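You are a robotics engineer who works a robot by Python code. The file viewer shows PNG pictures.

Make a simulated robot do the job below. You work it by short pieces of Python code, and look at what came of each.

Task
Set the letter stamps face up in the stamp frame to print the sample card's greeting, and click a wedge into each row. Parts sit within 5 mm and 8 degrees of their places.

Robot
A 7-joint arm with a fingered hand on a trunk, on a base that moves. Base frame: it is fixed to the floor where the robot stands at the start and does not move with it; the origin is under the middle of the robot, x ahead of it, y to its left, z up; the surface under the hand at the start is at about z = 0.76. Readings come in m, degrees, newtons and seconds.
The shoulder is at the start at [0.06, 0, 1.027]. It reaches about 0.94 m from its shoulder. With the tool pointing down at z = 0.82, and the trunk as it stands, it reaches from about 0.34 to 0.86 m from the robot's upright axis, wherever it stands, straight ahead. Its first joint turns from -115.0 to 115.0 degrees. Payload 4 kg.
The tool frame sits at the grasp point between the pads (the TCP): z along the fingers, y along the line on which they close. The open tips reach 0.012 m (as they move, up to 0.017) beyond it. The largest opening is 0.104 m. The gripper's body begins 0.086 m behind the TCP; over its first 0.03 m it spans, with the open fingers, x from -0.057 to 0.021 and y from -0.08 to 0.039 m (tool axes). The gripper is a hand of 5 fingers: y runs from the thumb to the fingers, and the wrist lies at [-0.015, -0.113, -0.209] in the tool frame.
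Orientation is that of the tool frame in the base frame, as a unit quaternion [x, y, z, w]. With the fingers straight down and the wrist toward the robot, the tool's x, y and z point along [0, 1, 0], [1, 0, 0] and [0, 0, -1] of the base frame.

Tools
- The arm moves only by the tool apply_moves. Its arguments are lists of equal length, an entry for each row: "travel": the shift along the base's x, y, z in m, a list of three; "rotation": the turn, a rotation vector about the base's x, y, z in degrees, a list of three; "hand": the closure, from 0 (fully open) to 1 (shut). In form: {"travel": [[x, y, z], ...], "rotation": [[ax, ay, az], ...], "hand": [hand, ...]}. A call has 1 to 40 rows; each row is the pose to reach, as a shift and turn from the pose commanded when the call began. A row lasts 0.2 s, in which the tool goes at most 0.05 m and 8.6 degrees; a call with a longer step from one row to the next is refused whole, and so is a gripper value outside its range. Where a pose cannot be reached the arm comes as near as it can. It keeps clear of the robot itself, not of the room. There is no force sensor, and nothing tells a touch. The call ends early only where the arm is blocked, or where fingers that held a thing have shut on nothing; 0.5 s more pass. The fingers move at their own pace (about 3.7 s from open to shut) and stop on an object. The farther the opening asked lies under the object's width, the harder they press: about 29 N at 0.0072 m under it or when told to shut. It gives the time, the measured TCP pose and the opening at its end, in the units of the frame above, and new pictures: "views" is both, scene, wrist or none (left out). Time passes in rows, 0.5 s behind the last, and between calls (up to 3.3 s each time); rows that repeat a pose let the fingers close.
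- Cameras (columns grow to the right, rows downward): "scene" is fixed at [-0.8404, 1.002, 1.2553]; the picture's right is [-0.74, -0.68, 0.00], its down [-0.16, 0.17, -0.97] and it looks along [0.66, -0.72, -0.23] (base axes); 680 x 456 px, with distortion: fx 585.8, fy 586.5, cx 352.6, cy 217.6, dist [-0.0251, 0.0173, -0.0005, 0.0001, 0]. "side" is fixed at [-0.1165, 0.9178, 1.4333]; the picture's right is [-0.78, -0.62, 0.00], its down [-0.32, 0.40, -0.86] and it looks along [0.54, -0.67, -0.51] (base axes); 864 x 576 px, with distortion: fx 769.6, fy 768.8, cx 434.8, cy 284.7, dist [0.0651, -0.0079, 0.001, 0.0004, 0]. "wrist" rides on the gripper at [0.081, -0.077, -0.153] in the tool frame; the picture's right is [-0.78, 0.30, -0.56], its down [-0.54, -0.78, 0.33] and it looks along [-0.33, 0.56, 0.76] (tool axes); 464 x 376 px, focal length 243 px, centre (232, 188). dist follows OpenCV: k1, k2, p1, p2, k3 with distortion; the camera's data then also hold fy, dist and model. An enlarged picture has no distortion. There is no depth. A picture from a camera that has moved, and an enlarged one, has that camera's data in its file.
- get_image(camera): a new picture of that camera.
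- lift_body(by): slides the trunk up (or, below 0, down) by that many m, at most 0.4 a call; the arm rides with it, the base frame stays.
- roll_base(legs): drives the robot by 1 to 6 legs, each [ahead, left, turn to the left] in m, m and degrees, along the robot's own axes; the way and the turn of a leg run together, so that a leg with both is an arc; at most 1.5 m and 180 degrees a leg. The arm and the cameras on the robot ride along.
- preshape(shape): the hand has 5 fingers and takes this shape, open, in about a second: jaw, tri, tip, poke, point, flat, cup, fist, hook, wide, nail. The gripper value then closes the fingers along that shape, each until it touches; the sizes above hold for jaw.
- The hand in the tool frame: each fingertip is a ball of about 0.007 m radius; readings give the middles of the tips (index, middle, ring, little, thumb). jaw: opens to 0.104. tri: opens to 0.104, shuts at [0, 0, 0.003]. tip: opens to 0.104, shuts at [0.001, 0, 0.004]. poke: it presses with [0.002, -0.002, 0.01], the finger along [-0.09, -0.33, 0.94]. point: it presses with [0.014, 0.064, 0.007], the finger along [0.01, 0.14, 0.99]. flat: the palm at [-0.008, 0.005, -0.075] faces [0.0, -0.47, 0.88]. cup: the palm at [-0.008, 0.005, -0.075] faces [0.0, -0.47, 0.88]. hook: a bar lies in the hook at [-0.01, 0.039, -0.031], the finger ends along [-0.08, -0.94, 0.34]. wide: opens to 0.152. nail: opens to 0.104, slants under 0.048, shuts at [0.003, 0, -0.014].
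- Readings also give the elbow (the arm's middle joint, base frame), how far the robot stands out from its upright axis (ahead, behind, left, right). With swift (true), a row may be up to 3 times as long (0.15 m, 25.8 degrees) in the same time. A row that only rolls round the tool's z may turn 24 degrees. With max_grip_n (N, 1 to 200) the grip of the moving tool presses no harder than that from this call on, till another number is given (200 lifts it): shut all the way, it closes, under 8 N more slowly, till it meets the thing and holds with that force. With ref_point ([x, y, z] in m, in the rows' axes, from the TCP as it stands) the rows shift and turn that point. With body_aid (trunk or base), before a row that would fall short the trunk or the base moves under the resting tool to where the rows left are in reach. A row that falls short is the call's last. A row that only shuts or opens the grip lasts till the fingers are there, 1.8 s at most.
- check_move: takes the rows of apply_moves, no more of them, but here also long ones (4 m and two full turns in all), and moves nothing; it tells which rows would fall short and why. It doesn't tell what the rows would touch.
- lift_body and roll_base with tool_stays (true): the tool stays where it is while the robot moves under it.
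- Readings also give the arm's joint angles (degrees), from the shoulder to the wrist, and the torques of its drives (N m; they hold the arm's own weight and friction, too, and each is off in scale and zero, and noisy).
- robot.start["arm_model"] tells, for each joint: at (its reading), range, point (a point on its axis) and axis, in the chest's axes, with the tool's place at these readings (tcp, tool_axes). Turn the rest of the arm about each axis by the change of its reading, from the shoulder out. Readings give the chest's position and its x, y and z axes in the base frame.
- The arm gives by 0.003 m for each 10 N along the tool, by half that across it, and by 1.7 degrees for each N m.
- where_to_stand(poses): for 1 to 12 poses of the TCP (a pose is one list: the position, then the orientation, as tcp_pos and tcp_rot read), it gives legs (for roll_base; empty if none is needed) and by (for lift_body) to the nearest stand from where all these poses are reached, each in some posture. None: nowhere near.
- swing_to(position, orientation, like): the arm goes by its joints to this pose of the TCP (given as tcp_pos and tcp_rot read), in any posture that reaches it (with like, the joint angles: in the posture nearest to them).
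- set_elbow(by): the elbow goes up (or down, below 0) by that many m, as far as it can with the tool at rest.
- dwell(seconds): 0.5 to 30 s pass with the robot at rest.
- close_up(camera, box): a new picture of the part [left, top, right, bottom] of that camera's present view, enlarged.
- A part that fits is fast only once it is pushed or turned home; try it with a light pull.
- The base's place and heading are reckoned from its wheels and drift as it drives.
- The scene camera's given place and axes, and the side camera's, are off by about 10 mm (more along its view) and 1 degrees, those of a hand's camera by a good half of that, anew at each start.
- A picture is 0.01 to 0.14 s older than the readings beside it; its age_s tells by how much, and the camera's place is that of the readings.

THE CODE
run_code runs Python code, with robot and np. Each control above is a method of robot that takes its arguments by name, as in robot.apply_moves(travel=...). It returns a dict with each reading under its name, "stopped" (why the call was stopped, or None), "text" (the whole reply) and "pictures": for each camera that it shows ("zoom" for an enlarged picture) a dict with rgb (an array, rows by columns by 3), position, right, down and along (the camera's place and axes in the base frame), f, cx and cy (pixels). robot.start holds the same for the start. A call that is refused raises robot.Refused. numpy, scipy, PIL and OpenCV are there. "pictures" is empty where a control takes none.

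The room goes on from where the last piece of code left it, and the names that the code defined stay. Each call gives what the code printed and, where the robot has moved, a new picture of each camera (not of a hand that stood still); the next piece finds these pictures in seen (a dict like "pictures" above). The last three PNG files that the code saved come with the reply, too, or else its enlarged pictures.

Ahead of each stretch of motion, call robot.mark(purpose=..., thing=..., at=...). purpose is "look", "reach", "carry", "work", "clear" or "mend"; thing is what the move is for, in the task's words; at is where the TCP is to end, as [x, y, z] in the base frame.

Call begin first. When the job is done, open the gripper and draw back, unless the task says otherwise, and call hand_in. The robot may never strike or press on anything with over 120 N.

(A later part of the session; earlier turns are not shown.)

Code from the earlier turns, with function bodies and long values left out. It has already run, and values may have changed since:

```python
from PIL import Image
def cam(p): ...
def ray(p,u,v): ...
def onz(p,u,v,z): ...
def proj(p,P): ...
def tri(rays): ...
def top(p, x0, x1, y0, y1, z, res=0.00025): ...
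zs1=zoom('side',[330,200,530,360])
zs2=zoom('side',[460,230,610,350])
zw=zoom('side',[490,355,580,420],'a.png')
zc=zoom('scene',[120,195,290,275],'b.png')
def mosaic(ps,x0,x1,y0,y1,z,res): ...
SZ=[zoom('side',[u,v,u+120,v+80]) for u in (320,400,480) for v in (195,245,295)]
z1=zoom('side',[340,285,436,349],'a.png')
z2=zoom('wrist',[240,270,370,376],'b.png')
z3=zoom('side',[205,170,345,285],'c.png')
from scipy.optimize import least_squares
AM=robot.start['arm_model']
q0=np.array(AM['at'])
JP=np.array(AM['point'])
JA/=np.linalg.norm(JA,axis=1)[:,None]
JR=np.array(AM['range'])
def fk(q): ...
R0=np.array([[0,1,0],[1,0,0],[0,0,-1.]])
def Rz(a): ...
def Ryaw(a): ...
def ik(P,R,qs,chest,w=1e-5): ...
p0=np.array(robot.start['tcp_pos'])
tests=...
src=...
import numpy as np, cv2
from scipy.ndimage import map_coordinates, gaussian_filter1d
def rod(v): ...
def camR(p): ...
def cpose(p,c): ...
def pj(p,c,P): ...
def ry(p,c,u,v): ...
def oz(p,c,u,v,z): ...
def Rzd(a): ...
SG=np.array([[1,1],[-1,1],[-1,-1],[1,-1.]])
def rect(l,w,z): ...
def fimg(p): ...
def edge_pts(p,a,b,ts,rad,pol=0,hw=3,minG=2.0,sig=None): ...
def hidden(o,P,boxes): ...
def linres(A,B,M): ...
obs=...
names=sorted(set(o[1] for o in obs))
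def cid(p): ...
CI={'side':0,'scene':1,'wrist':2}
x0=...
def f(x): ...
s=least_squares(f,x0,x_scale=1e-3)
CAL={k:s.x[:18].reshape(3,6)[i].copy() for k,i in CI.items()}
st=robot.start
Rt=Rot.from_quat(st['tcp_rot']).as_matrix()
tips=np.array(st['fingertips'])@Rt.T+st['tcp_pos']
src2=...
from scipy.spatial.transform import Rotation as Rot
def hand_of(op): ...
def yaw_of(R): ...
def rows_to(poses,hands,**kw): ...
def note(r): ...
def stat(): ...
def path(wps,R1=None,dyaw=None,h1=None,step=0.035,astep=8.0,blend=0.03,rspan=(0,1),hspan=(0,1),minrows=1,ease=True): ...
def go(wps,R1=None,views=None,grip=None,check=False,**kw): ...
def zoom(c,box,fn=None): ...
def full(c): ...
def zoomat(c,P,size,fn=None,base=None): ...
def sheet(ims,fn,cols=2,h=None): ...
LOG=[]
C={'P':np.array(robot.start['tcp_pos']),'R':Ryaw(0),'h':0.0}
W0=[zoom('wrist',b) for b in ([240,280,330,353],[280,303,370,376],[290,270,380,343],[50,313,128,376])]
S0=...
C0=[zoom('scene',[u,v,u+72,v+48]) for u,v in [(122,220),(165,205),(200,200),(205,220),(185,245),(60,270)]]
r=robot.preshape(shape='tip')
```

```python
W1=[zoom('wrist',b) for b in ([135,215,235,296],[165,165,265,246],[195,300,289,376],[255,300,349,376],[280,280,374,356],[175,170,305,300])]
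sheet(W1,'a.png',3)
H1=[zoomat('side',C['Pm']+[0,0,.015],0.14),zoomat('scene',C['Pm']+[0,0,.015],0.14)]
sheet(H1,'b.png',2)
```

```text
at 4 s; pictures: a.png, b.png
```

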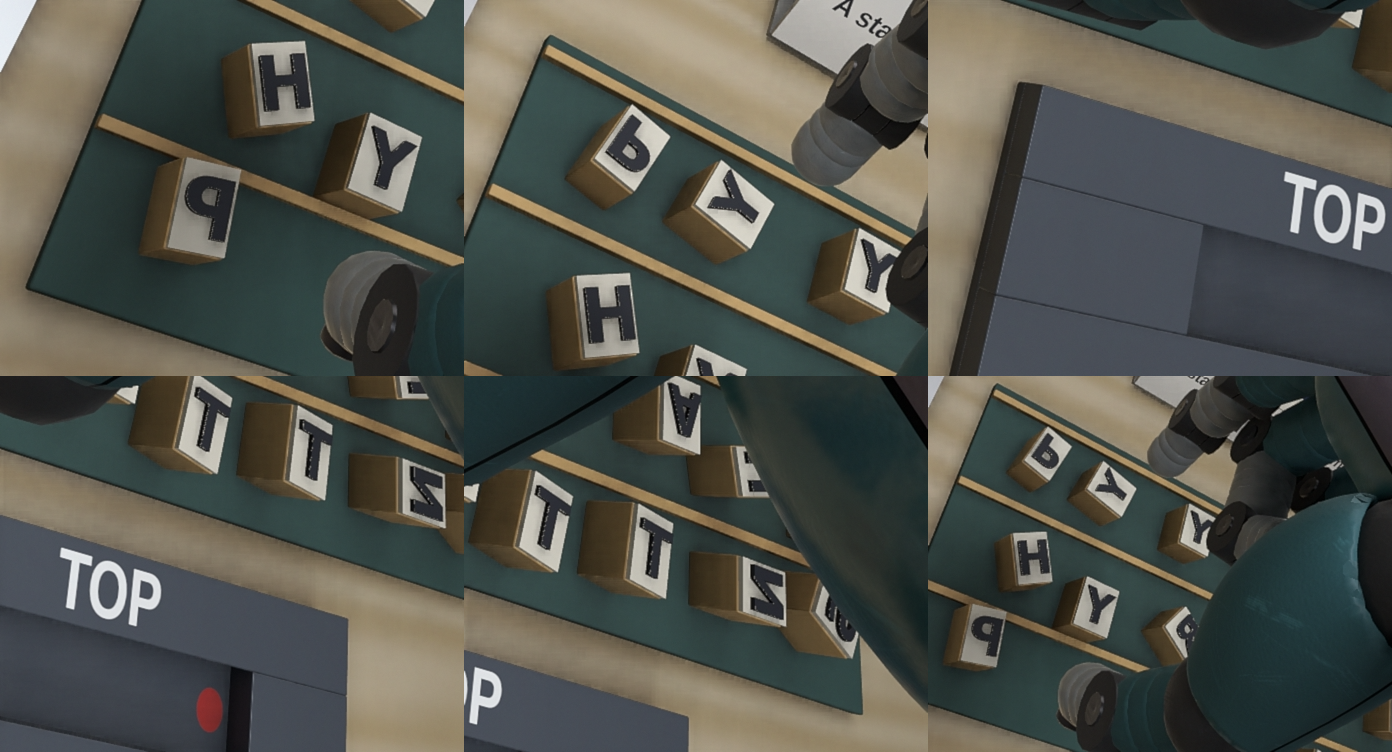

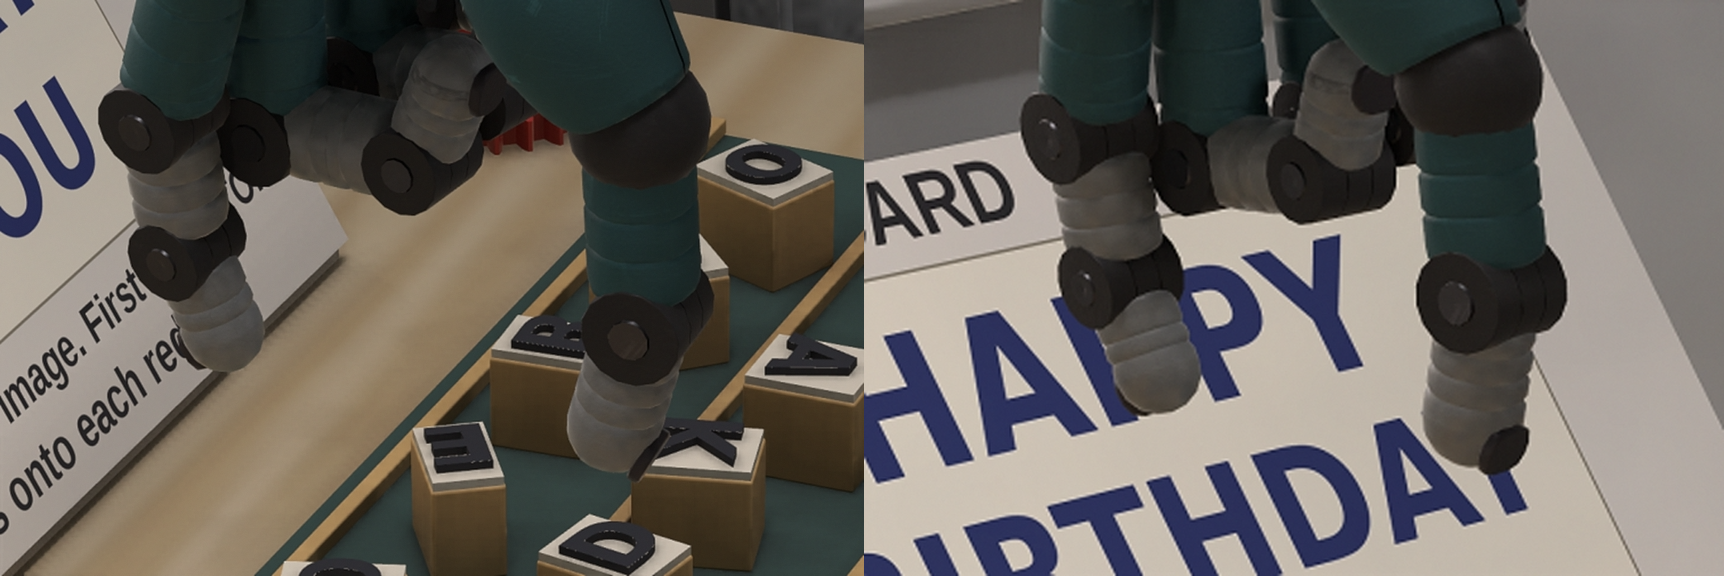

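```python
for p in W0+[z2]: p['cam']='wrist'; p['k']=1
obs2=obs[:-1]+[(W1[0],'m1',26,287),(W1[2],'FL',1043-928,85),(W1[2],'FLb',1019-928,82),(W1[3],'FR',348,618-376),(W1[3],'d1',209.5,709.5-376),(W1[0],'p1',167,249),(C0[3],'FL',43,239),(C0[3],'NL',506,319),(C0[3],'NLb',507,366),(C0[3],'FR',492,61)]
tips1=np.array(C['r']['fingertips'])@C['Rm'].T+C['Pm']
TIP=[(H1[0],tips1[0],229,337),(H1[0],tips1[4],610,432),(H1[1],tips1[0],235,297),(H1[1],tips1[4],478,333),(W1[1],tips1[0],361,153),(W1[0],tips1[4],369,306),(z3,tips[0],207,337),(z3,tips[1],267,314),(z3,tips[2],319,273),(z3,tips[4],585,478)]
def f2(x):
    c=x[:18].reshape(3,6); Pn=dict(zip(names,x[18:].reshape(-1,3))); r=[]
    for p,n,u,v in obs2: r+=list(pj(p,c[CI[cid(p)]],Pn[n])-[u,v])
    for p,P,u,v in TIP: r+=list((pj(p,c[CI[cid(p)]],P)-[u,v])/3)
    r+=list((c/np.array([[.01]*3+[.012]*3,[.01]*3+[.012]*3,[.005]*3+[.007]*3])).ravel())
    for a in ('FR','NL','NR'): r.append((Pn[a][2]-Pn['FL'][2])/1e-4)
    for a in ('NLb','m1','m2','m3'): r.append((Pn[a][2]-Pn['FLb'][2])/1e-4)
    r+=list((Pn['FL']+Pn['NR']-Pn['FR']-Pn['NL'])[:2]/1e-4); r.append((Pn['FL']-Pn['FR'])@(Pn['FL']-Pn['NL'])/2e-5)
    return np.array(r)
s=least_squares(f2,s.x,x_scale=1e-3); print(s.cost,s.x[:18].reshape(3,6)); 
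PN=dict(zip(names,s.x[18:].reshape(-1,3)))
for k,v in PN.items(): print(k,v)
CAL={k:s.x[:18].reshape(3,6)[i].copy() for k,i in CI.items()}
print(np.round(s.fun[:2*len(obs2)],1)); print(np.round(3*s.fun[2*len(obs2):2*len(obs2)+2*len(TIP)],1))
ini={'P1':(233,489,180,.017),'Y1':(336,463,91,.019),'Y2':(483,417,17,.019),'O1':(619,377,38,.020),'E':(765,332,-40,.015),'B':(898,292,197,.018),'He':(1014,275,235,.022),'O2':(1139,248,-5,.020),
'H1':(295,615,43,.019),'Y3':(402,612,14,.019),'R':(540,560,65,.019),'H2':(653,542,12,.019),'D':(734,462,185,.019),'K':(849,427,35,.019),'A1':(964,418,197,.02),'U':(1082,408,120,.018),'A2':(1229,370,11,.02),
'P2':(296,728,23,.017),'I':(727,612,97,.011),'T1':(838,595,4,.019),'T2':(964,553,7,.019),'N':(1117,508,105,.019),'S':(1225,473,70,.018)}
sp={k:v for k,v in robot.start['pictures']['side'].items()}
zT=PN['p1'][2]; ST={}
for k,(c_,r_,a,w) in ini.items():
    uv=pj(sp,np.zeros(6),[.8-.0004*r_,.3-.0004*c_,.787]); P=oz(sp,CAL['side'],*uv,zT); ST[k]=np.array([P[0],P[1],a,w])
zf=PN['FL'][2]
Fc=(PN['FL']+PN['NR'])/2; d=PN['FL']-PN['NL']; Fy=np.degrees(np.arctan2(d[1],d[0])); print(Fc,Fy,np.linalg.norm(d),np.linalg.norm(PN['FL']-PN['FR']))
for uv in [(240,313),(311,327),(345,158),(414,171),(353,381),(427,396),(493,151),(564,164),(508,391),(585,407),(613,195),(686,208)]:
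    print((oz(zs2,CAL['side'],*uv,zf)-Fc)@Rzd(Fy)*1e3)
for uv in [(625,321),(767,342),(741,397),(597,375)]: print(oz(z1,CAL['side'],*uv,zT))
P=oz(z1,CAL['side'],741,397,zT)
for dz in (0.002,0.022,0.024,0.026): print(dz,pj(z1,CAL['side'],P-[0,0,dz]))
```

```text
66.87957729837412 [[ 0.003  -0.0043 -0.0084 -0.0006 -0.0018  0.0056]
 [ 0.0033  0.0005  0.0055 -0.0146  0.0255 -0.0063]
 [ 0.0029 -0.0013 -0.0055 -0.0034 -0.0074  0.008 ]]
FL [0.4825 0.0837 0.7756]
FLb [0.4822 0.0836 0.7617]
FR [ 0.544  -0.137   0.7756]
NL [0.325  0.0398 0.7756]
NLb [0.3246 0.0402 0.7617]
NR [ 0.3866 -0.1809  0.7756]
d1 [ 0.4934 -0.0921  0.7664]
m1 [0.4691 0.2043 0.7617]
m2 [0.6325 0.2492 0.7617]
m3 [ 0.5955 -0.247   0.7617]
p1 [0.4929 0.1842 0.791 ]
[-0.1 -0.5 -0.6  0.5 -0.3  0.4  0.5  0.3 -0.1 -0.4 -0.2  0.5 -0.1 -0.4 -0.8  3.   0.1 -0.3 -0.2  0.1 -0.4  1.3  0.4 -1.4 -0.7  0.3 -0.1  0.3  0.8 -0.2 -0.
 -0.3 -1.6  0.6  0.  -0.8 -0.3  0.2  0.5 -0.1 -0.3 -0.1  0.4  0.6  3.3 -7.5 -0.3  2.7 -2.1  0.7  0.1  1.1  0.1 -0.2  0.   0.   0.5  0.5 -0.2  0.1  0.4 -1.6
  0.7 -0.1  0.  -1.   0.3 -0.5 -0.3 -0. ]
[-5.7 -2.3  5.4 -2.2 -3.4 -0.2  3.5  1.8 -0.3 -0.4  0.9  1.6  0.5  2.9 -1.1 -0.1  0.8  2.5 -3.3 -0.4]
[ 0.4345 -0.0486  0.7756] 15.575299630325956 0.1634237200589558 0.22911580877072188
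[58.3662 50.4033 -0.0024]
[32.9774 49.7805 -0.0024]
[ 58.4363 -67.5748  -0.0024]
[ 32.0894 -67.8743  -0.0024]
[ 9.3442 76.9534 -0.0024]
[-16.0886  76.3921  -0.0024]
[  9.4903 -93.4795  -0.0024]
[-17.2978 -93.8941  -0.0024]
[-40.0218  63.1876  -0.0024]
[-66.0762  62.9318  -0.0024]
[-39.6214 -78.2886  -0.0024]
[-66.2092 -79.0636  -0.0024]
[0.5234 0.1779 0.791 ]
[0.5004 0.168  0.791 ]
[0.4934 0.1836 0.791 ]
[0.5166 0.1934 0.791 ]
0.002 [741.1668 406.9159]
0.022 [742.8184 505.1177]
0.024 [742.9819 514.8432]
0.026 [743.1452 524.5516]
at 4 s; pictures: none, as the robot has not moved
```

```python
src3='''
# G: shared sizes. zt table, tm mat, Ls stamp length, hw wood height, hp plate top, ins plate inset
def stamp_edges(w,G):
    L,hw,hp,ins=G['Ls'],G['hw'],G['hp'],G['ins']
    T=rect(L-2*ins,w-2*ins,hp); M=rect(L,w,hw); B=rect(L,w,0); E=[]
    for i in range(4): E.append((T[i],T[(i+1)%4]))
    for i in range(4): E.append((B[i],M[i]))
    for i in range(4): E.append((B[i],B[(i+1)%4]))
    return np.array(E)
FN=np.array([[0,1,0],[-1,0,0],[0,-1,0],[1,0,0.]])
def stamp_vis(o,w,G):
    hf=np.array([w,G['Ls'],w,G['Ls']])/2; fv=(FN@o-hf)/np.linalg.norm(o); v=fv>0; out=[]
    for i in range(4): out.append((i,1))
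    for i in range(4):
        if v[i]!=v[i-1] and min(abs(fv[i]),abs(fv[i-1]))>0.04: out.append((4+i,0))
    for i in range(4):
        if fv[i]>0.1: out.append((8+i,0))
    return out
def frame_edges(G):
    hf=G['hf']; T=rect(G['Fu'],G['Fw'],hf); E=[(T[i],T[(i+1)%4]) for i in range(4)]
    for i in range(3):
        u=G['u0']-i*G['pitch']; h=G['sw']/2; l,r=G['wl%d'%i],G['wr%d'%i]
        Q=np.array([[u+h,l,hf],[u-h,l,hf],[u-h,r,hf],[u+h,r,hf]]); E+=[(Q[j],Q[(j+1)%4]) for j in range(4)]
        Q=Q.copy(); Q[:,2]=G['hb']; E+=[(Q[j],Q[(j+1)%4]) for j in range(4)]
    B=rect(G['Fu'],G['Fw'],0); E+=[(B[i],B[(i+1)%4]) for i in range(4)]
    return np.array(E)@Rzd(G['Fy']).T+[G['Fx'],G['Fyy'],G['zt']]
def frame_boxes(G,e=1e-4):
    R=Rzd(G['Fy']); c=np.array([G['Fx'],G['Fyy'],G['zt']]); out=[]; U=G['Fu']/2; W=G['Fw']/2; h=G['sw']/2
    def bx(u0,u1,w0,w1): out.append((R,c+R@[(u0+u1)/2,(w0+w1)/2,G['hf']/2],np.array([abs(u1-u0)/2-e,abs(w1-w0)/2-e,G['hf']/2-e])))
    us=[G['u0']-i*G['pitch'] for i in range(3)]
    for a,b in zip([U]+[u-h for u in us],[u+h for u in us]+[-U]): bx(a,b,-W,W)
    for i,u in enumerate(us): bx(u-h-.001,u+h+.001,G['wl%d'%i],W); bx(u-h-.001,u+h+.001,G['wr%d'%i],-W)
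    return out
def sbox(R,c,w,G,e=0.0):
    h=G['hp']+.002; return (R,c+R@[0,0,h/2],np.array([G['Ls']/2+e,w/2+e,h/2+e]))
def handhid(p,o,P):
    """rough hand mask for the wrist camera"""
    if p['cam']!='wrist': return np.zeros(len(P),bool)
    D=(P-o)@cpose(p,CAL['wrist'])[0]; uv=np.c_[232+242.7*D[:,0]/D[:,2],188+242.7*D[:,1]/D[:,2]]
    poly=p.get('mask',HANDPOLY)
    return np.array([cv2.pointPolygonTest(poly,(float(a),float(b)),False)>=0 for a,b in uv])
def measure(p,c,E,vis,boxes,radm,sp=7,minrad=2.5):
    """E world edges; gives edge index and pixel of each found point"""
    R,o=cpose(p,c); idx=[];M=[]; H,W=p['rgb'].shape[:2]
    dep=((E-o)@R[:,2]); 
    if dep.min()<0.02: 
        vis=[v for v in vis if dep[v[0]].min()>0.02]
    UV=pj(p,c,E)
    for i,pol in vis:
        a,b=UV[i]; 
        if max(a[0],b[0])<0 or min(a[0],b[0])>W or max(a[1],b[1])<0 or min(a[1],b[1])>H: continue
        L=np.linalg.norm(b-a)
        if L<14: continue
        n=int(min(L/sp,150)); ts=np.linspace(5/L+.02*(L<400),1-5/L-.02*(L<400),max(n,2))
        t3=ts*dep[i,0]/(ts*dep[i,0]+(1-ts)*dep[i,1]); P=E[i,0]+np.outer(t3,E[i,1]-E[i,0])
        ok=~hidden(o,P,boxes)&~handhid(p,o,P)
        rad=max(minrad,radm*p['f']/dep[i].mean())
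        m,g,_=edge_pts(p,a,b,ts[ok],rad,pol)
        idx+=[i]*len(m); M+=list(m)
    return np.array(idx,int),np.array(M).reshape(-1,2)
def draw(p,c,Es,pts=None,sc=1):
    im=cv2.resize(p['rgb'],None,fx=sc,fy=sc,interpolation=cv2.INTER_CUBIC); R,o=cpose(p,c)
    for E in Es:
        for e in E:
            if ((e-o)@R[:,2]).min()<.02: continue
            a,b=(pj(p,c,e)+.5)*sc-.5
            if np.abs([a,b]).max()<2e4: cv2.line(im,tuple(int(v) for v in np.round(a*16)),tuple(int(v) for v in np.round(b*16)),(0,255,255),1,cv2.LINE_AA,4)
    if pts is not None:
        for m in pts: cv2.circle(im,tuple(int(v) for v in np.round(((m+.5)*sc-.5)*16)),16,(255,0,255),-1,cv2.LINE_AA,4)
    return im
'''
open('mod.py','w').write(src3); exec(src3)
HANDPOLY=np.array([[464,180],[310,135],[270,150],[230,195],[240,215],[252,215],[245,260],[225,268],[200,265],[198,295],[270,315],[325,285],[400,376],[464,376]],np.float32)
for p in W0: p['mask']=np.array([[464,180],[310,135],[235,160],[260,200],[240,262],[190,300],[195,332],[250,310],[325,285],[400,376],[464,376]],np.float32)
G=dict(zt=PN['FLb'][2],tm=.004,Ls=.025,hw=.0235,hp=.0255,ins=.0005,Fx=Fc[0],Fyy=Fc[1],Fy=Fy,Fu=.1634,Fw=.229,hf=.014,hb=.0042,u0=.0453,pitch=.049,sw=.026,wl0=.0502,wr0=-.0677,wl1=.0767,wr1=-.0937,wl2=.063,wr2=-.0787)
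for k,v in ST.items(): G[k+'_x'],G[k+'_y'],G[k+'_a'],G[k+'_w']=v
for k in CAL:
    for i in range(6): G['c_%s%d'%(k,i)]=CAL[k][i]
def cvec(G,p):
    c=np.array([G['c_%s%d'%(p['cam'],i)] for i in range(6)])
    if p['cam']=='wrist' and 'v%d_0'%p['k'] in G: c=c+np.array([G['v%d_%d'%(p['k'],i)] for i in range(6)])
    return c
def spose(G,k): return Rzd(G[k+'_a']),np.array([G[k+'_x'],G[k+'_y'],G['zt']+G['tm']])
def wedges_(G,k):
    if k=='F': return frame_edges(G)
    R,c=spose(G,k); return stamp_edges(G[k+'_w'],G)@R.T+c
def collect(pics,radm):
    O=[]
    for p in pics:
        c=cvec(G,p); o=cpose(p,c)[1]; on=[k for k in ST if k not in p.get('gone',())]
        bx={k:sbox(*spose(G,k),G[k+'_w'],G,.0007) for k in on}
        for k in on:
            R,t=spose(G,k); i,M=measure(p,c,wedges_(G,k),stamp_vis((o-t)@R,G[k+'_w'],G),[b for j,b in bx.items() if j!=k]+p.get('occ',[]),radm)
            if len(i)>4: O.append((p,k,i,M))
        i,M=measure(p,c,frame_edges(G),[(j,0) for j in range(32)],frame_boxes(G)+list(bx.values())+p.get('occ',[]),min(radm,.0007),sp=10)
        if len(i)>4: O.append((p,'F',i,M))
    return O
from scipy.sparse import lil_matrix
def solve(O,keys,tips=True,fs=0.4):
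    sc=np.array([1. if k.endswith('_a') or k=='Fy' else 1e-3 for k in keys])
    pri=[(j,k,(.01 if k.startswith('c_') else (.0002 if int(k[-1])<3 else .001))) for j,k in enumerate(keys) if k.startswith('c_') or (k[0]=='v' and k[1].isdigit())]
    def res(g,sel=None):
        Ec={}; r=[]
        for n,(p,k,i,M) in enumerate(O):
            if sel is not None and n not in sel: r.append(None); continue
            if k not in Ec: Ec[k]=wedges_(g,k)
            UV=pj(p,cvec(g,p),Ec[k]); r.append(linres(UV[i,0],UV[i,1],M))
        r.append(np.concatenate([(pj(p,cvec(g,p),P)-[u,v]) for p,P,u,v in TIP])*(.7 if tips else 0))
        r.append(np.array([2*g[k]/s_ for j,k,s_ in pri])); return r
    for it in range(6):
        r0=res(G); r=np.concatenate(r0); off=np.r_[0,np.cumsum([len(a) for a in r0])]; J=np.zeros((len(r),len(keys)))
        for j,k in enumerate(keys):
            g=dict(G); g[k]+=sc[j]*1e-3; nm=k.split('_')[0]
            sel={n for n,o in enumerate(O) if o[1]==nm} if nm in ST else ({n for n,o in enumerate(O) if o[0]['cam']=='wrist' and 'v%d'%o[0]['k']==nm} if k[0]=='v' else None)
            for n,a in enumerate(res(g,sel)):
                if a is not None: J[off[n]:off[n+1],j]=(a-r0[n])/1e-3
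        w=1/(1+(r/(fs*(3 if it<2 else 1)))**2); w[off[-3]:]=1
        A=J.T@(J*w[:,None])+1e-3*np.eye(len(keys)); dx=-np.linalg.solve(A,J.T@(w*r))
        for j,k in enumerate(keys): G[k]+=dx[j]*sc[j]
    for k in CAL: CAL[k]=np.array([G['c_%s%d'%(k,i)] for i in range(6)])
    r0=res(G); print('n',len(r),'med',np.median(np.abs(np.concatenate(r0[:-2])))); return r0,dict(zip(keys,np.sqrt(np.diag(np.linalg.inv(A)))))
PICS=S0+C0+W0+W1[:5]
skeys=[k+s_ for k in ST for s_ in ('_x','_y','_a','_w')]
for radm in (.0015,.001):
    O=collect(PICS,radm); solve(O,skeys,fs=1.)
for k in sorted(set(p['k'] for p in PICS if p['cam']=='wrist')):
    for i in range(6): G.setdefault('v%d_%d'%(k,i),0.)
for radm in (.0008,.0005,.0004):
    O=collect(PICS,radm); r0,sd=solve(O,[k for k in G if k!='hw'])
print({k:round(v*(1 if k=='Fy' else 1e3),2) for k,v in G.items() if '_' not in k}); print(CAL); print(r0[-2]/.7)
for k in ST: print(k,np.round([G[k+'_x']*1e3,G[k+'_y']*1e3,G[k+'_a'],G[k+'_w']*1e3],2))
def show(p,O,sc=1): return draw(p,cvec(G,p),[wedges_(G,k)[np.unique(i)] for q,k,i,M in O if q is p],None,sc)
sheet([show(p,O) for p in (S0[0],S0[4],S0[6],S0[9])],'a.png'); sheet([show(p,O,2) for p in W1[:4]],'b.png')
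```

```text
n 11100 med 1.418445025106882
n 11235 med 1.3996351744018813
n 11130 med 0.18501203512056996
n 11509 med 0.17487643384233453
n 11550 med 0.16681080345671984
{'zt': np.float64(761.73), 'tm': np.float64(5.7), 'Ls': np.float64(25.56), 'hw': 23.5, 'hp': np.float64(23.99), 'ins': np.float64(0.2), 'Fx': np.float64(434.83), 'Fyy': np.float64(-48.75), 'Fy': np.float64(15.71), 'Fu': np.float64(163.45), 'Fw': np.float64(229.27), 'hf': np.float64(14.38), 'hb': np.float64(3.2), 'u0': np.float64(45.08), 'pitch': np.float64(49.15), 'sw': np.float64(27.31), 'wl0': np.float64(50.25), 'wr0': np.float64(-66.89), 'wl1': np.float64(77.03), 'wr1': np.float64(-93.76), 'wl2': np.float64(62.66), 'wr2': np.float64(-79.39)}
{'side': array([ 0.0035, -0.0065, -0.0088, -0.0025, -0.0021,  0.0021]), 'scene': array([ 0.0035, -0.0019,  0.0036, -0.0151,  0.0257, -0.0099]), 'wrist': array([ 0.0029, -0.0011, -0.0059, -0.003 , -0.0078,  0.0051])}
[-4.9338 -2.6861  5.6024 -0.7989 -2.6378 -0.7074  3.9224  2.4164 -0.4057 -0.6499 -0.0152 -0.1126  0.9582  1.8014 -0.5659 -1.1793  1.4216  1.5229 -3.6257
  0.3684]
P1 [603.88 206.79 181.51  17.52]
Y1 [613.69 165.98  92.32  20.83]
Y2 [631.81 107.3   13.76  20.79]
O1 [647.61  53.54  34.2   20.53]
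E [665.94  -5.8  -39.59  15.77]
B [681.92 -59.12 199.41  17.58]
He [ 690.05 -104.65  239.11   21.54]
O2 [ 699.26 -154.83   -5.78   20.41]
H1 [552.3  182.41  41.74  18.83]
Y3 [553.62 139.57  14.33  20.84]
R [574.45  84.66  70.19  18.93]
H2 [582.53  38.85  11.05  18.76]
D [613.66   6.34 185.57  19.55]
K [627.62 -39.47  29.25  20.18]
A1 [630.99 -84.93 196.6   21.39]
U [ 634.47 -132.03  119.2    17.97]
A2 [ 650.41 -191.71   11.48   21.32]
P2 [507.7  181.26  23.39  17.63]
I [553.44   9.2   98.05  11.57]
T1 [560.58 -34.95   4.91  19.27]
T2 [577.64 -84.99   9.02  19.3 ]
N [ 595.09 -145.63  105.68   18.78]
S [ 608.25 -189.32   78.49   16.42]
at 4 s; pictures: a.png, b.png
```

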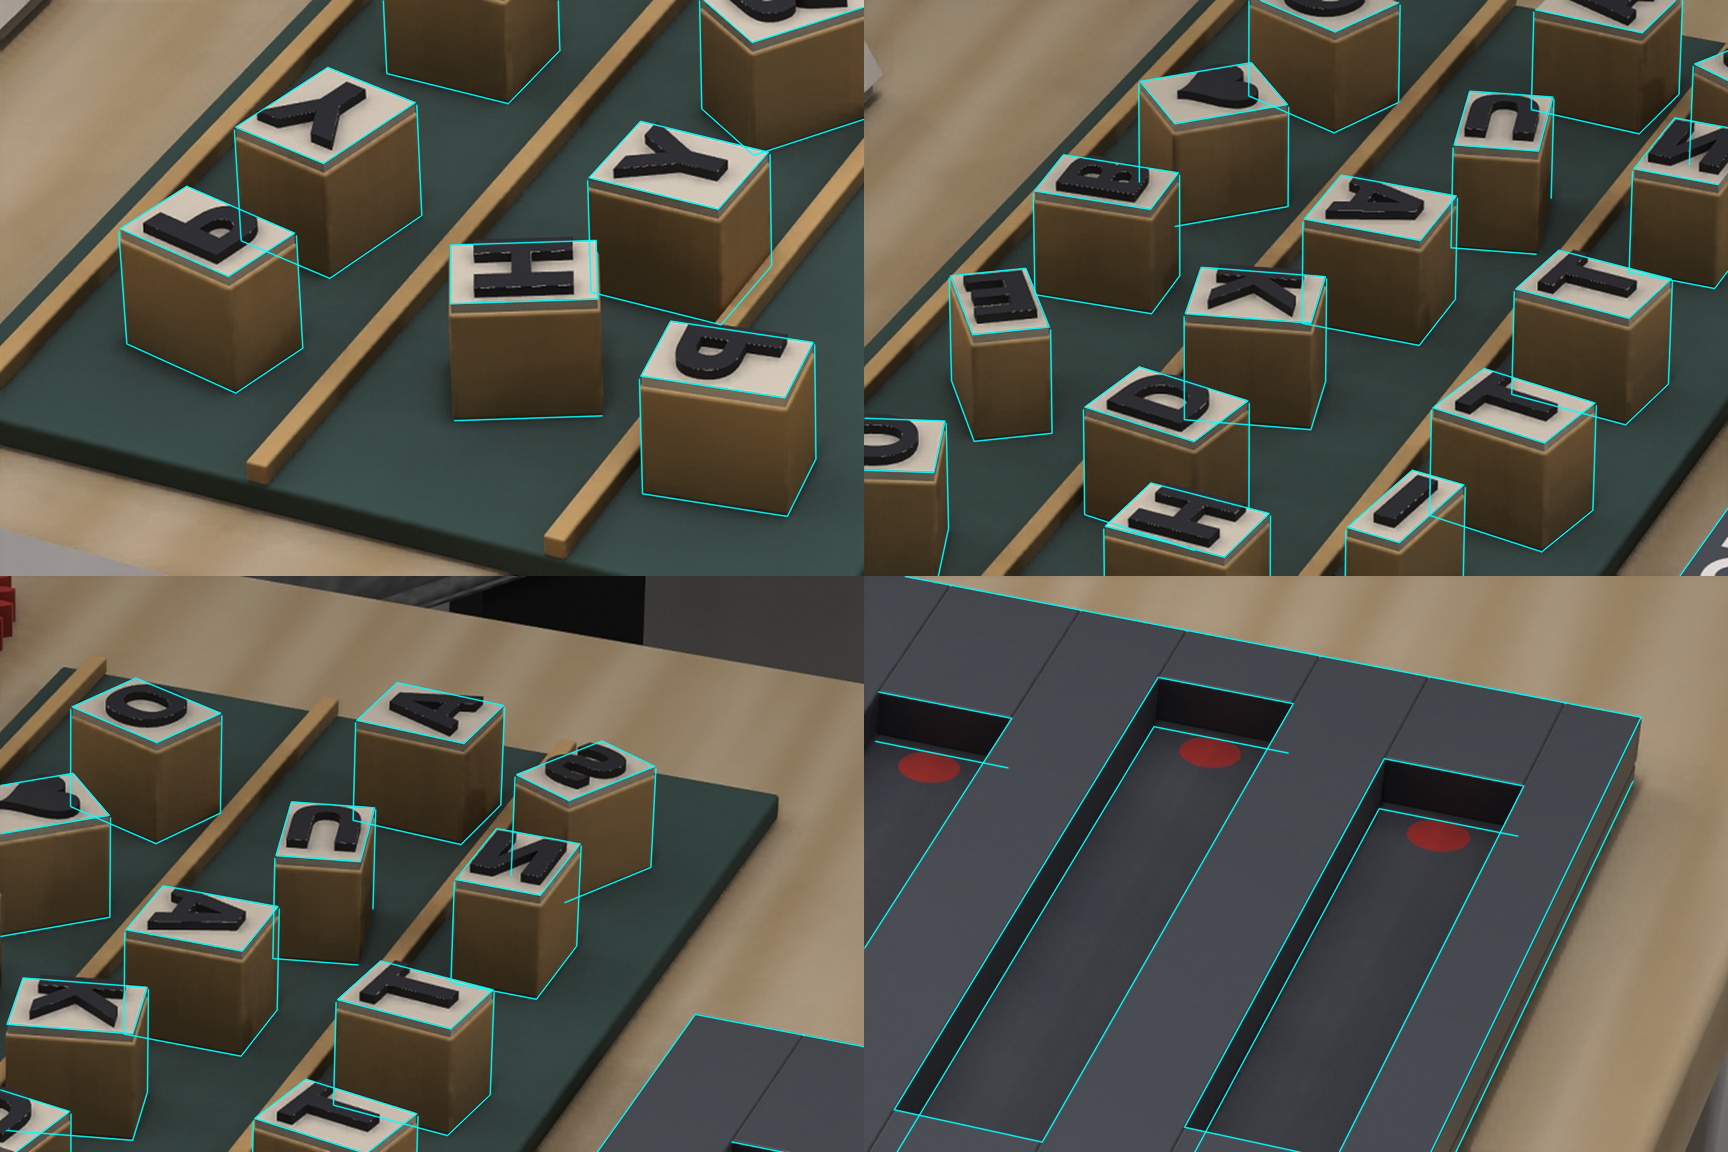

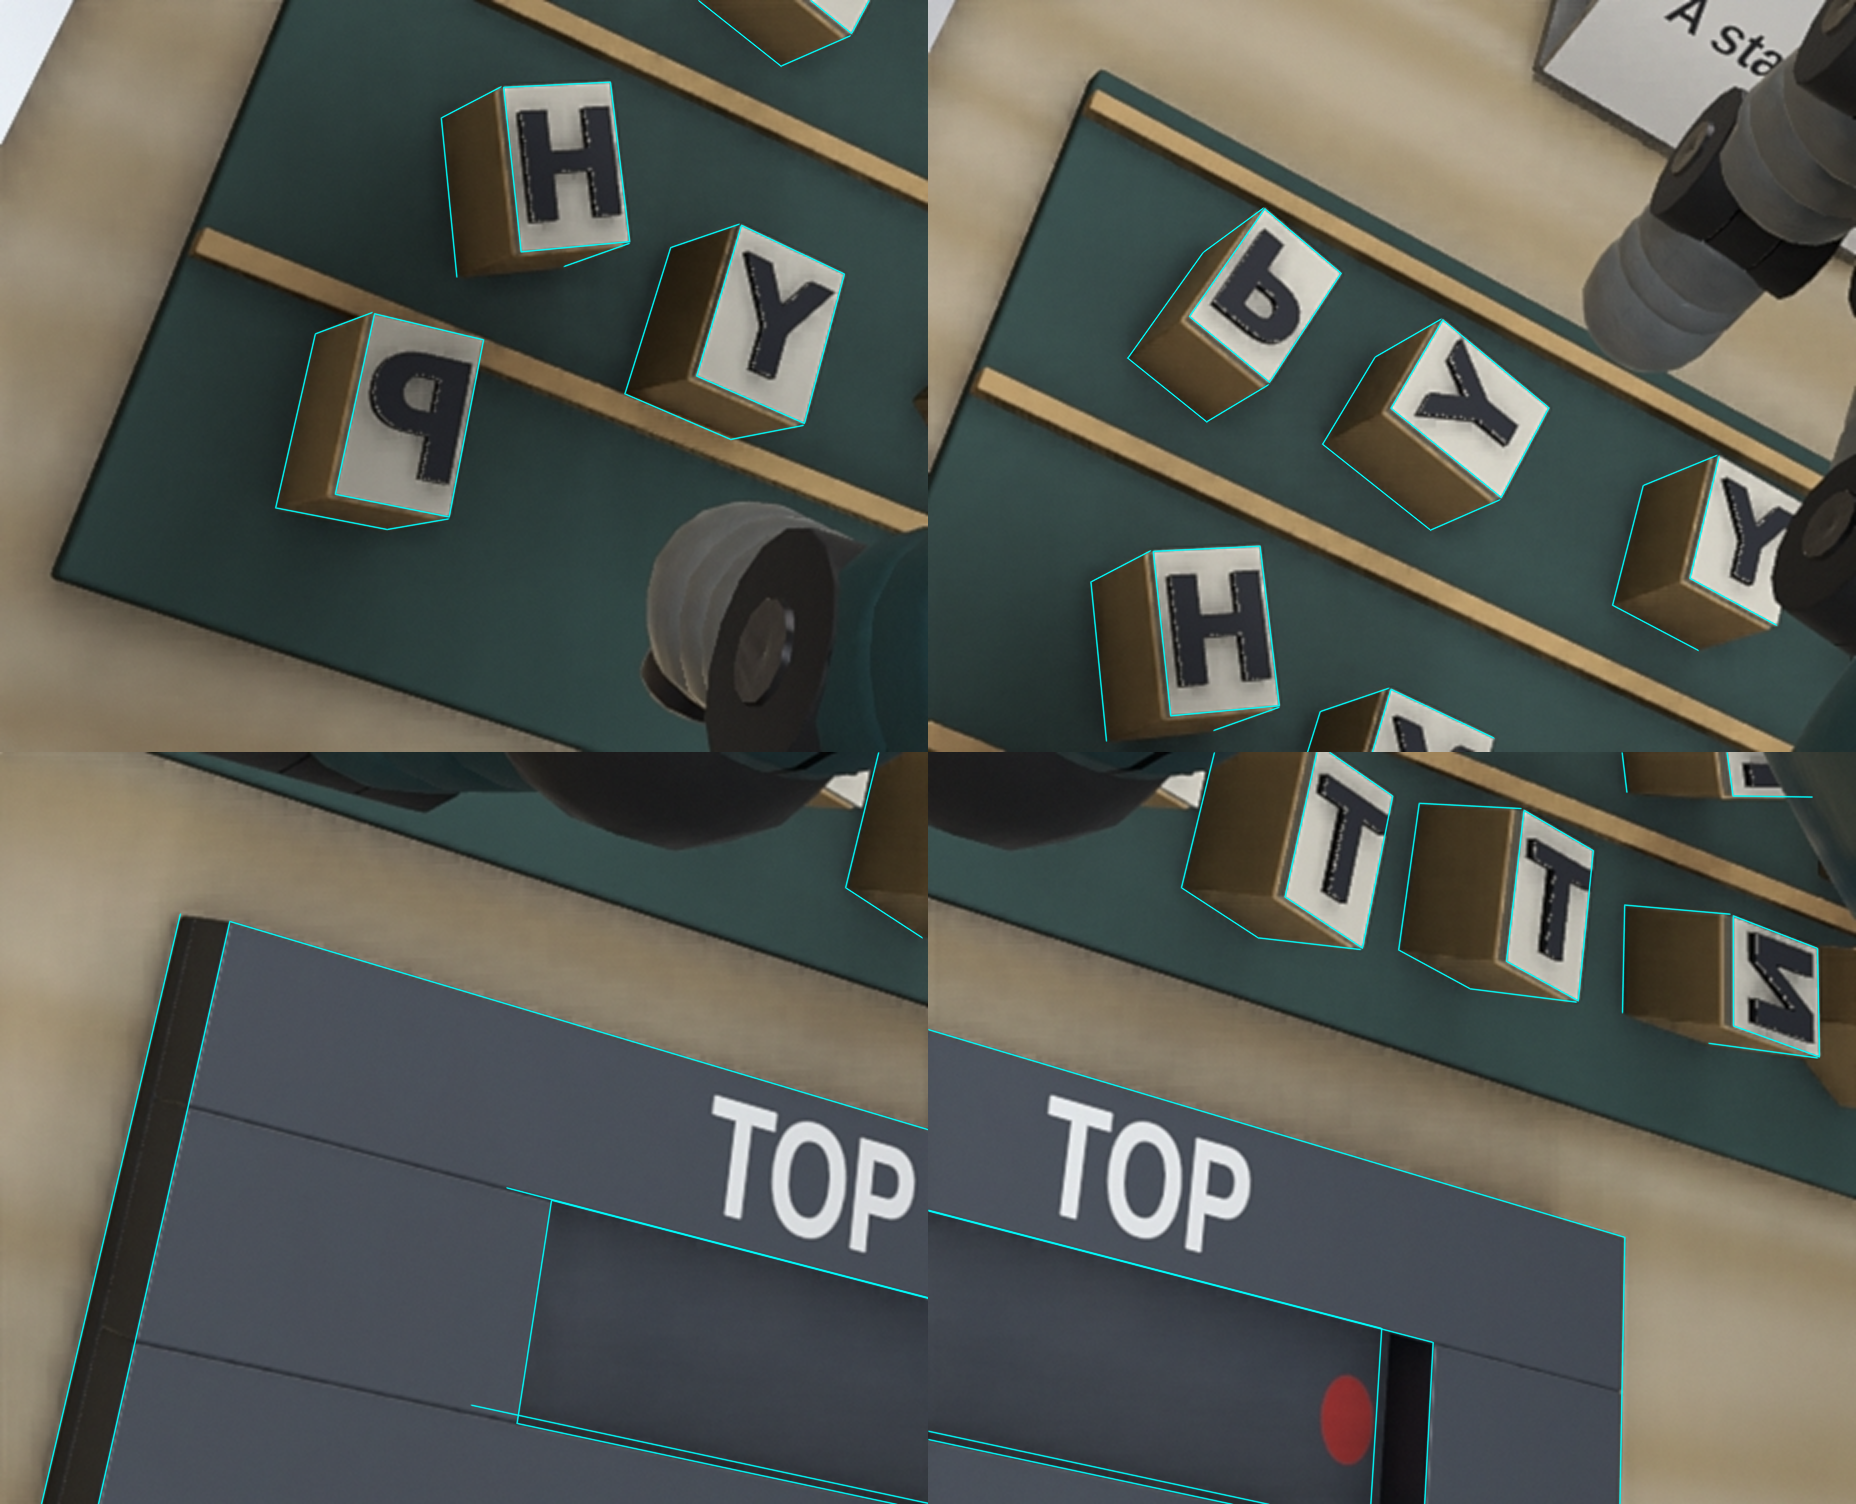

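```python
G['hb']=G['hf']-.010
k='Y3'; Pg=np.array([G[k+'_x'],G[k+'_y'],0.7895])
go([Pg+[0,0,.06],Pg+[0,0,.025]],Ryaw(G[k+'_a']),h1=hand_of(0.036),hspan=(0,.7)); stat(); print(C['r']['fingertips'])
b=full('wrist')
W2=[zoomat('wrist',Pg+[0,0,.005],0.09,base=b),zoom('wrist',[150,180,250,261]),zoom('wrist',[120,240,220,321]),zoom('wrist',[230,296,330,376])]
H2=[zoomat('side',C['Pm']+[0,0,-.01],0.13),zoomat('scene',C['Pm']+[0,0,-.01],0.14)]
sheet([draw(p,cvec(G,p),[wedges_(G,j) for j in ('Y3','H1','P2','F')]) for p in W2]+[b['rgb']],'a.png',3)
tp=np.array(C['r']['fingertips'])@C['Rm'].T+C['Pm']
def drawtips(p,im,sc=1):
    tp=np.array(C['r']['fingertips'])@C['Rm'].T+C['Pm']; R,o=cpose(p,CAL[p['cam']])
    for P,r in ((tp[0],.007),(tp[4],.0078)):
        u=(pj(p,CAL[p['cam']],P)+.5)*sc-.5; cv2.circle(im,tuple(int(v) for v in np.round(u*16)),int(16*sc*r*p['f']/((P-o)@R[:,2])),(255,255,0),1,cv2.LINE_AA,4)
    return im
sheet([drawtips(p,draw(p,cvec(G,p),[wedges_(G,'Y3')])) for p in H2],'b.png',2)
```

```text
t 6.2 P [0.5524 0.1372 0.8138] err mm [-1.2 -2.4 -0.7] yaw 14.22 rot err [ 0.09 -0.07 -0.11] open 0.0343 q [-12.4, 34.9, 1.7, 111.2, 7.1, -3.4, -8.0] chest z 1.0268
[[-0.0006, 0.025, 0.0041], [-0.0089, -0.0042, -0.0468], [-0.0247, -0.007, -0.0562], [-0.0375, -0.0081, -0.0622], [0.0001, -0.0263, 0.0024]]
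at 6 s; pictures: scene, wrist, side, a.png, b.png
```

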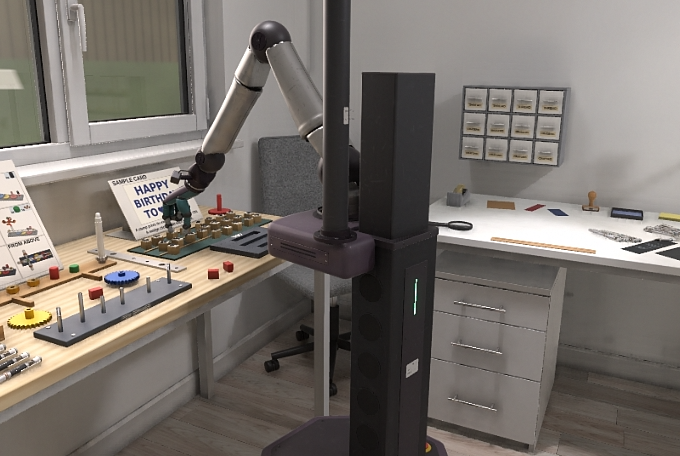

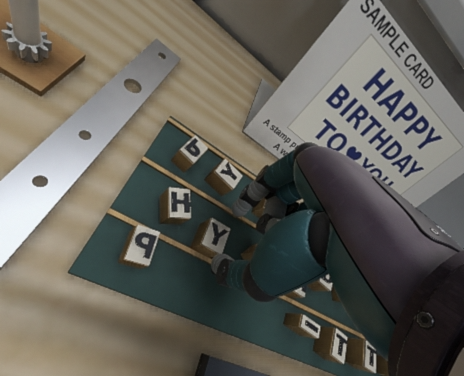

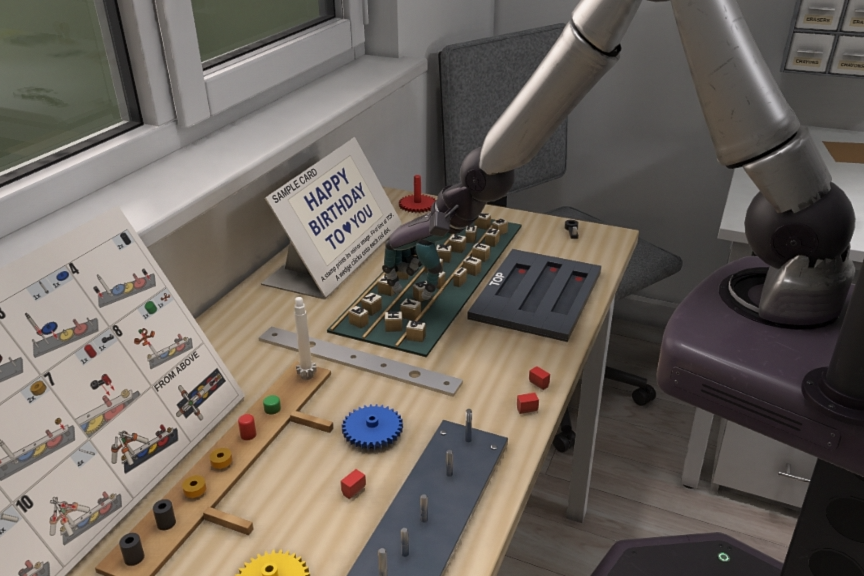

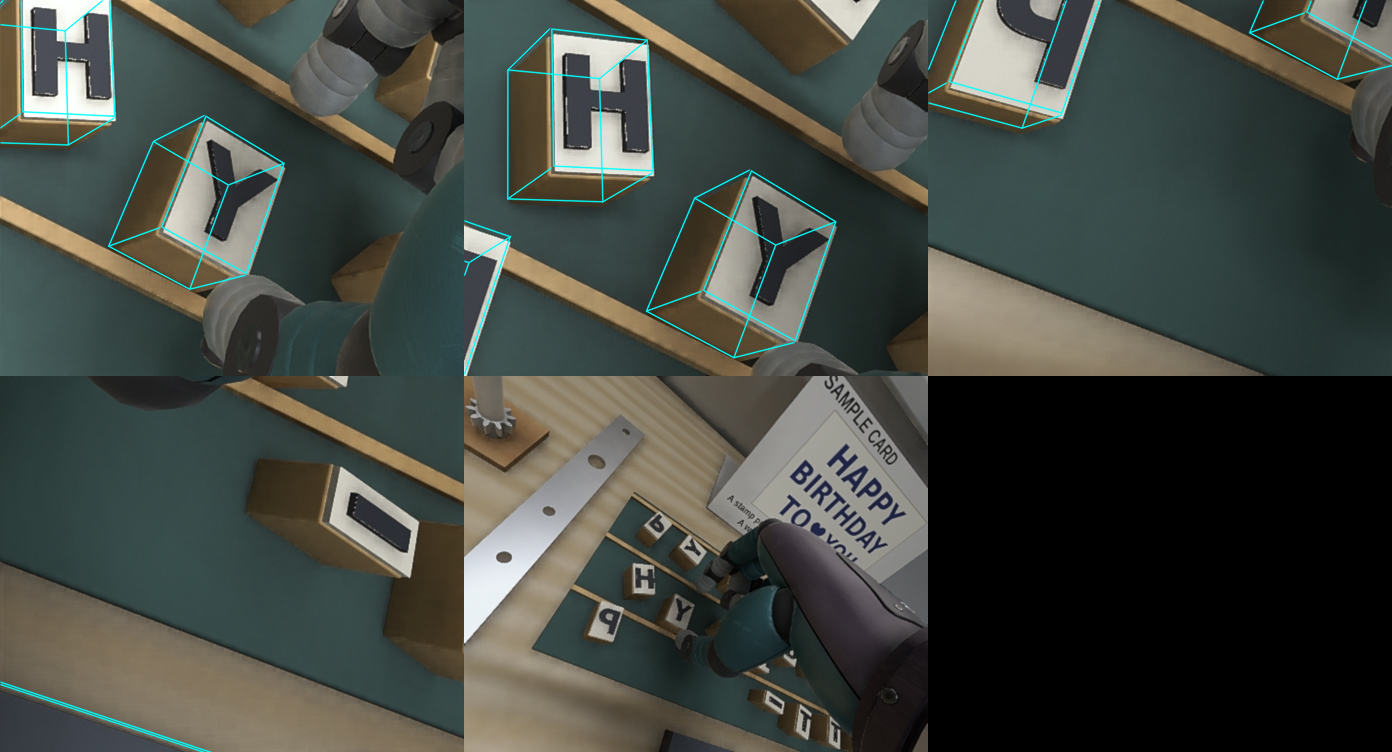

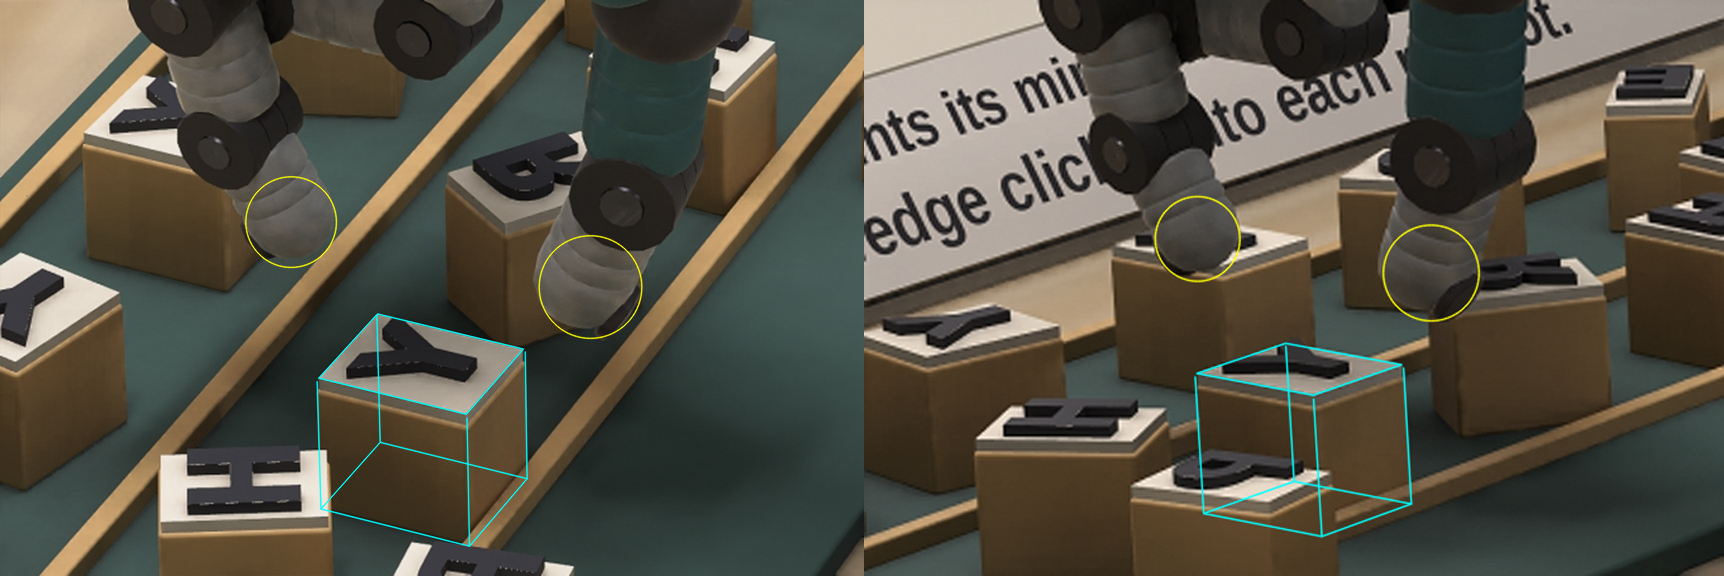

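```python
r=robot.get_image(camera='wrist'); print(r.keys()); print(r['text'])
w0=robot.start['pictures']['wrist']
def mount(p): return p['Rm'].T@(np.array(p['position'])-p['Pm']), p['Rm'].T@camR(p)
for p in (W0[0],W1[0],W1[3],W2[0],W2[3]): print(p['position'],mount(p)[0],mount(p)[1].T.ravel())
print(r['pictures']['wrist']['position'],seen['wrist']['position'])
print(robot.check_move(travel=[[0,0,0]],rotation=[[0,0,0]],hand=[C['h']]))
print(np.array(C['r']['fingertips'])@C['R'].T+C['P'])
```

```text
dict_keys(['stopped', 'text', 'taken', 'pictures'])
taken
[0.4128 0.5326 1.1941] [ 0.082  -0.0761 -0.1508] [-0.7747  0.2948 -0.5593 -0.536  -0.7756  0.3335 -0.3355  0.5582  0.7589]
[0.4108 0.2679 1.1026] [ 0.0828 -0.0764 -0.1526] [-0.7751  0.2973 -0.5575 -0.5361 -0.7765  0.3312 -0.3344  0.5556  0.7612]
[0.4108 0.2679 1.1026] [ 0.0828 -0.0764 -0.1526] [-0.7751  0.2973 -0.5575 -0.5361 -0.7765  0.3312 -0.3344  0.5556  0.7612]
[0.457  0.1975 0.9674] [ 0.0821 -0.0774 -0.1536] [-0.7767  0.2952 -0.5564 -0.5343 -0.7766  0.3338 -0.3336  0.5565  0.7609]
[0.457  0.1975 0.9674] [ 0.0821 -0.0774 -0.1536] [-0.7767  0.2952 -0.5564 -0.5343 -0.7766  0.3338 -0.3336  0.5565  0.7609]
[0.457  0.1975 0.9674] [0.457  0.1975 0.9674]
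{'stopped': None, 'text': 'every row is in reach\nfingertips at the last pose, as now bent (base frame): [[0.577, 0.145, 0.81], [0.551, 0.129, 0.861], [0.552, 0.113, 0.87], [0.554, 0.101, 0.876], [0.528, 0.133, 0.811]]', 'every row is in reach': '', 'fingertips at the last pose, as now bent (base frame)': [[0.577, 0.145, 0.81], [0.551, 0.129, 0.861], [0.552, 0.113, 0.87], [0.554, 0.101, 0.876], [0.528, 0.133, 0.811]], 'pictures': {}}
[[0.578  0.1452 0.8104]
 [0.5518 0.1299 0.8613]
 [0.553  0.1139 0.8707]
 [0.5551 0.1012 0.8767]
 [0.5281 0.1332 0.8121]]
at 6 s; pictures: scene, wrist, side
```

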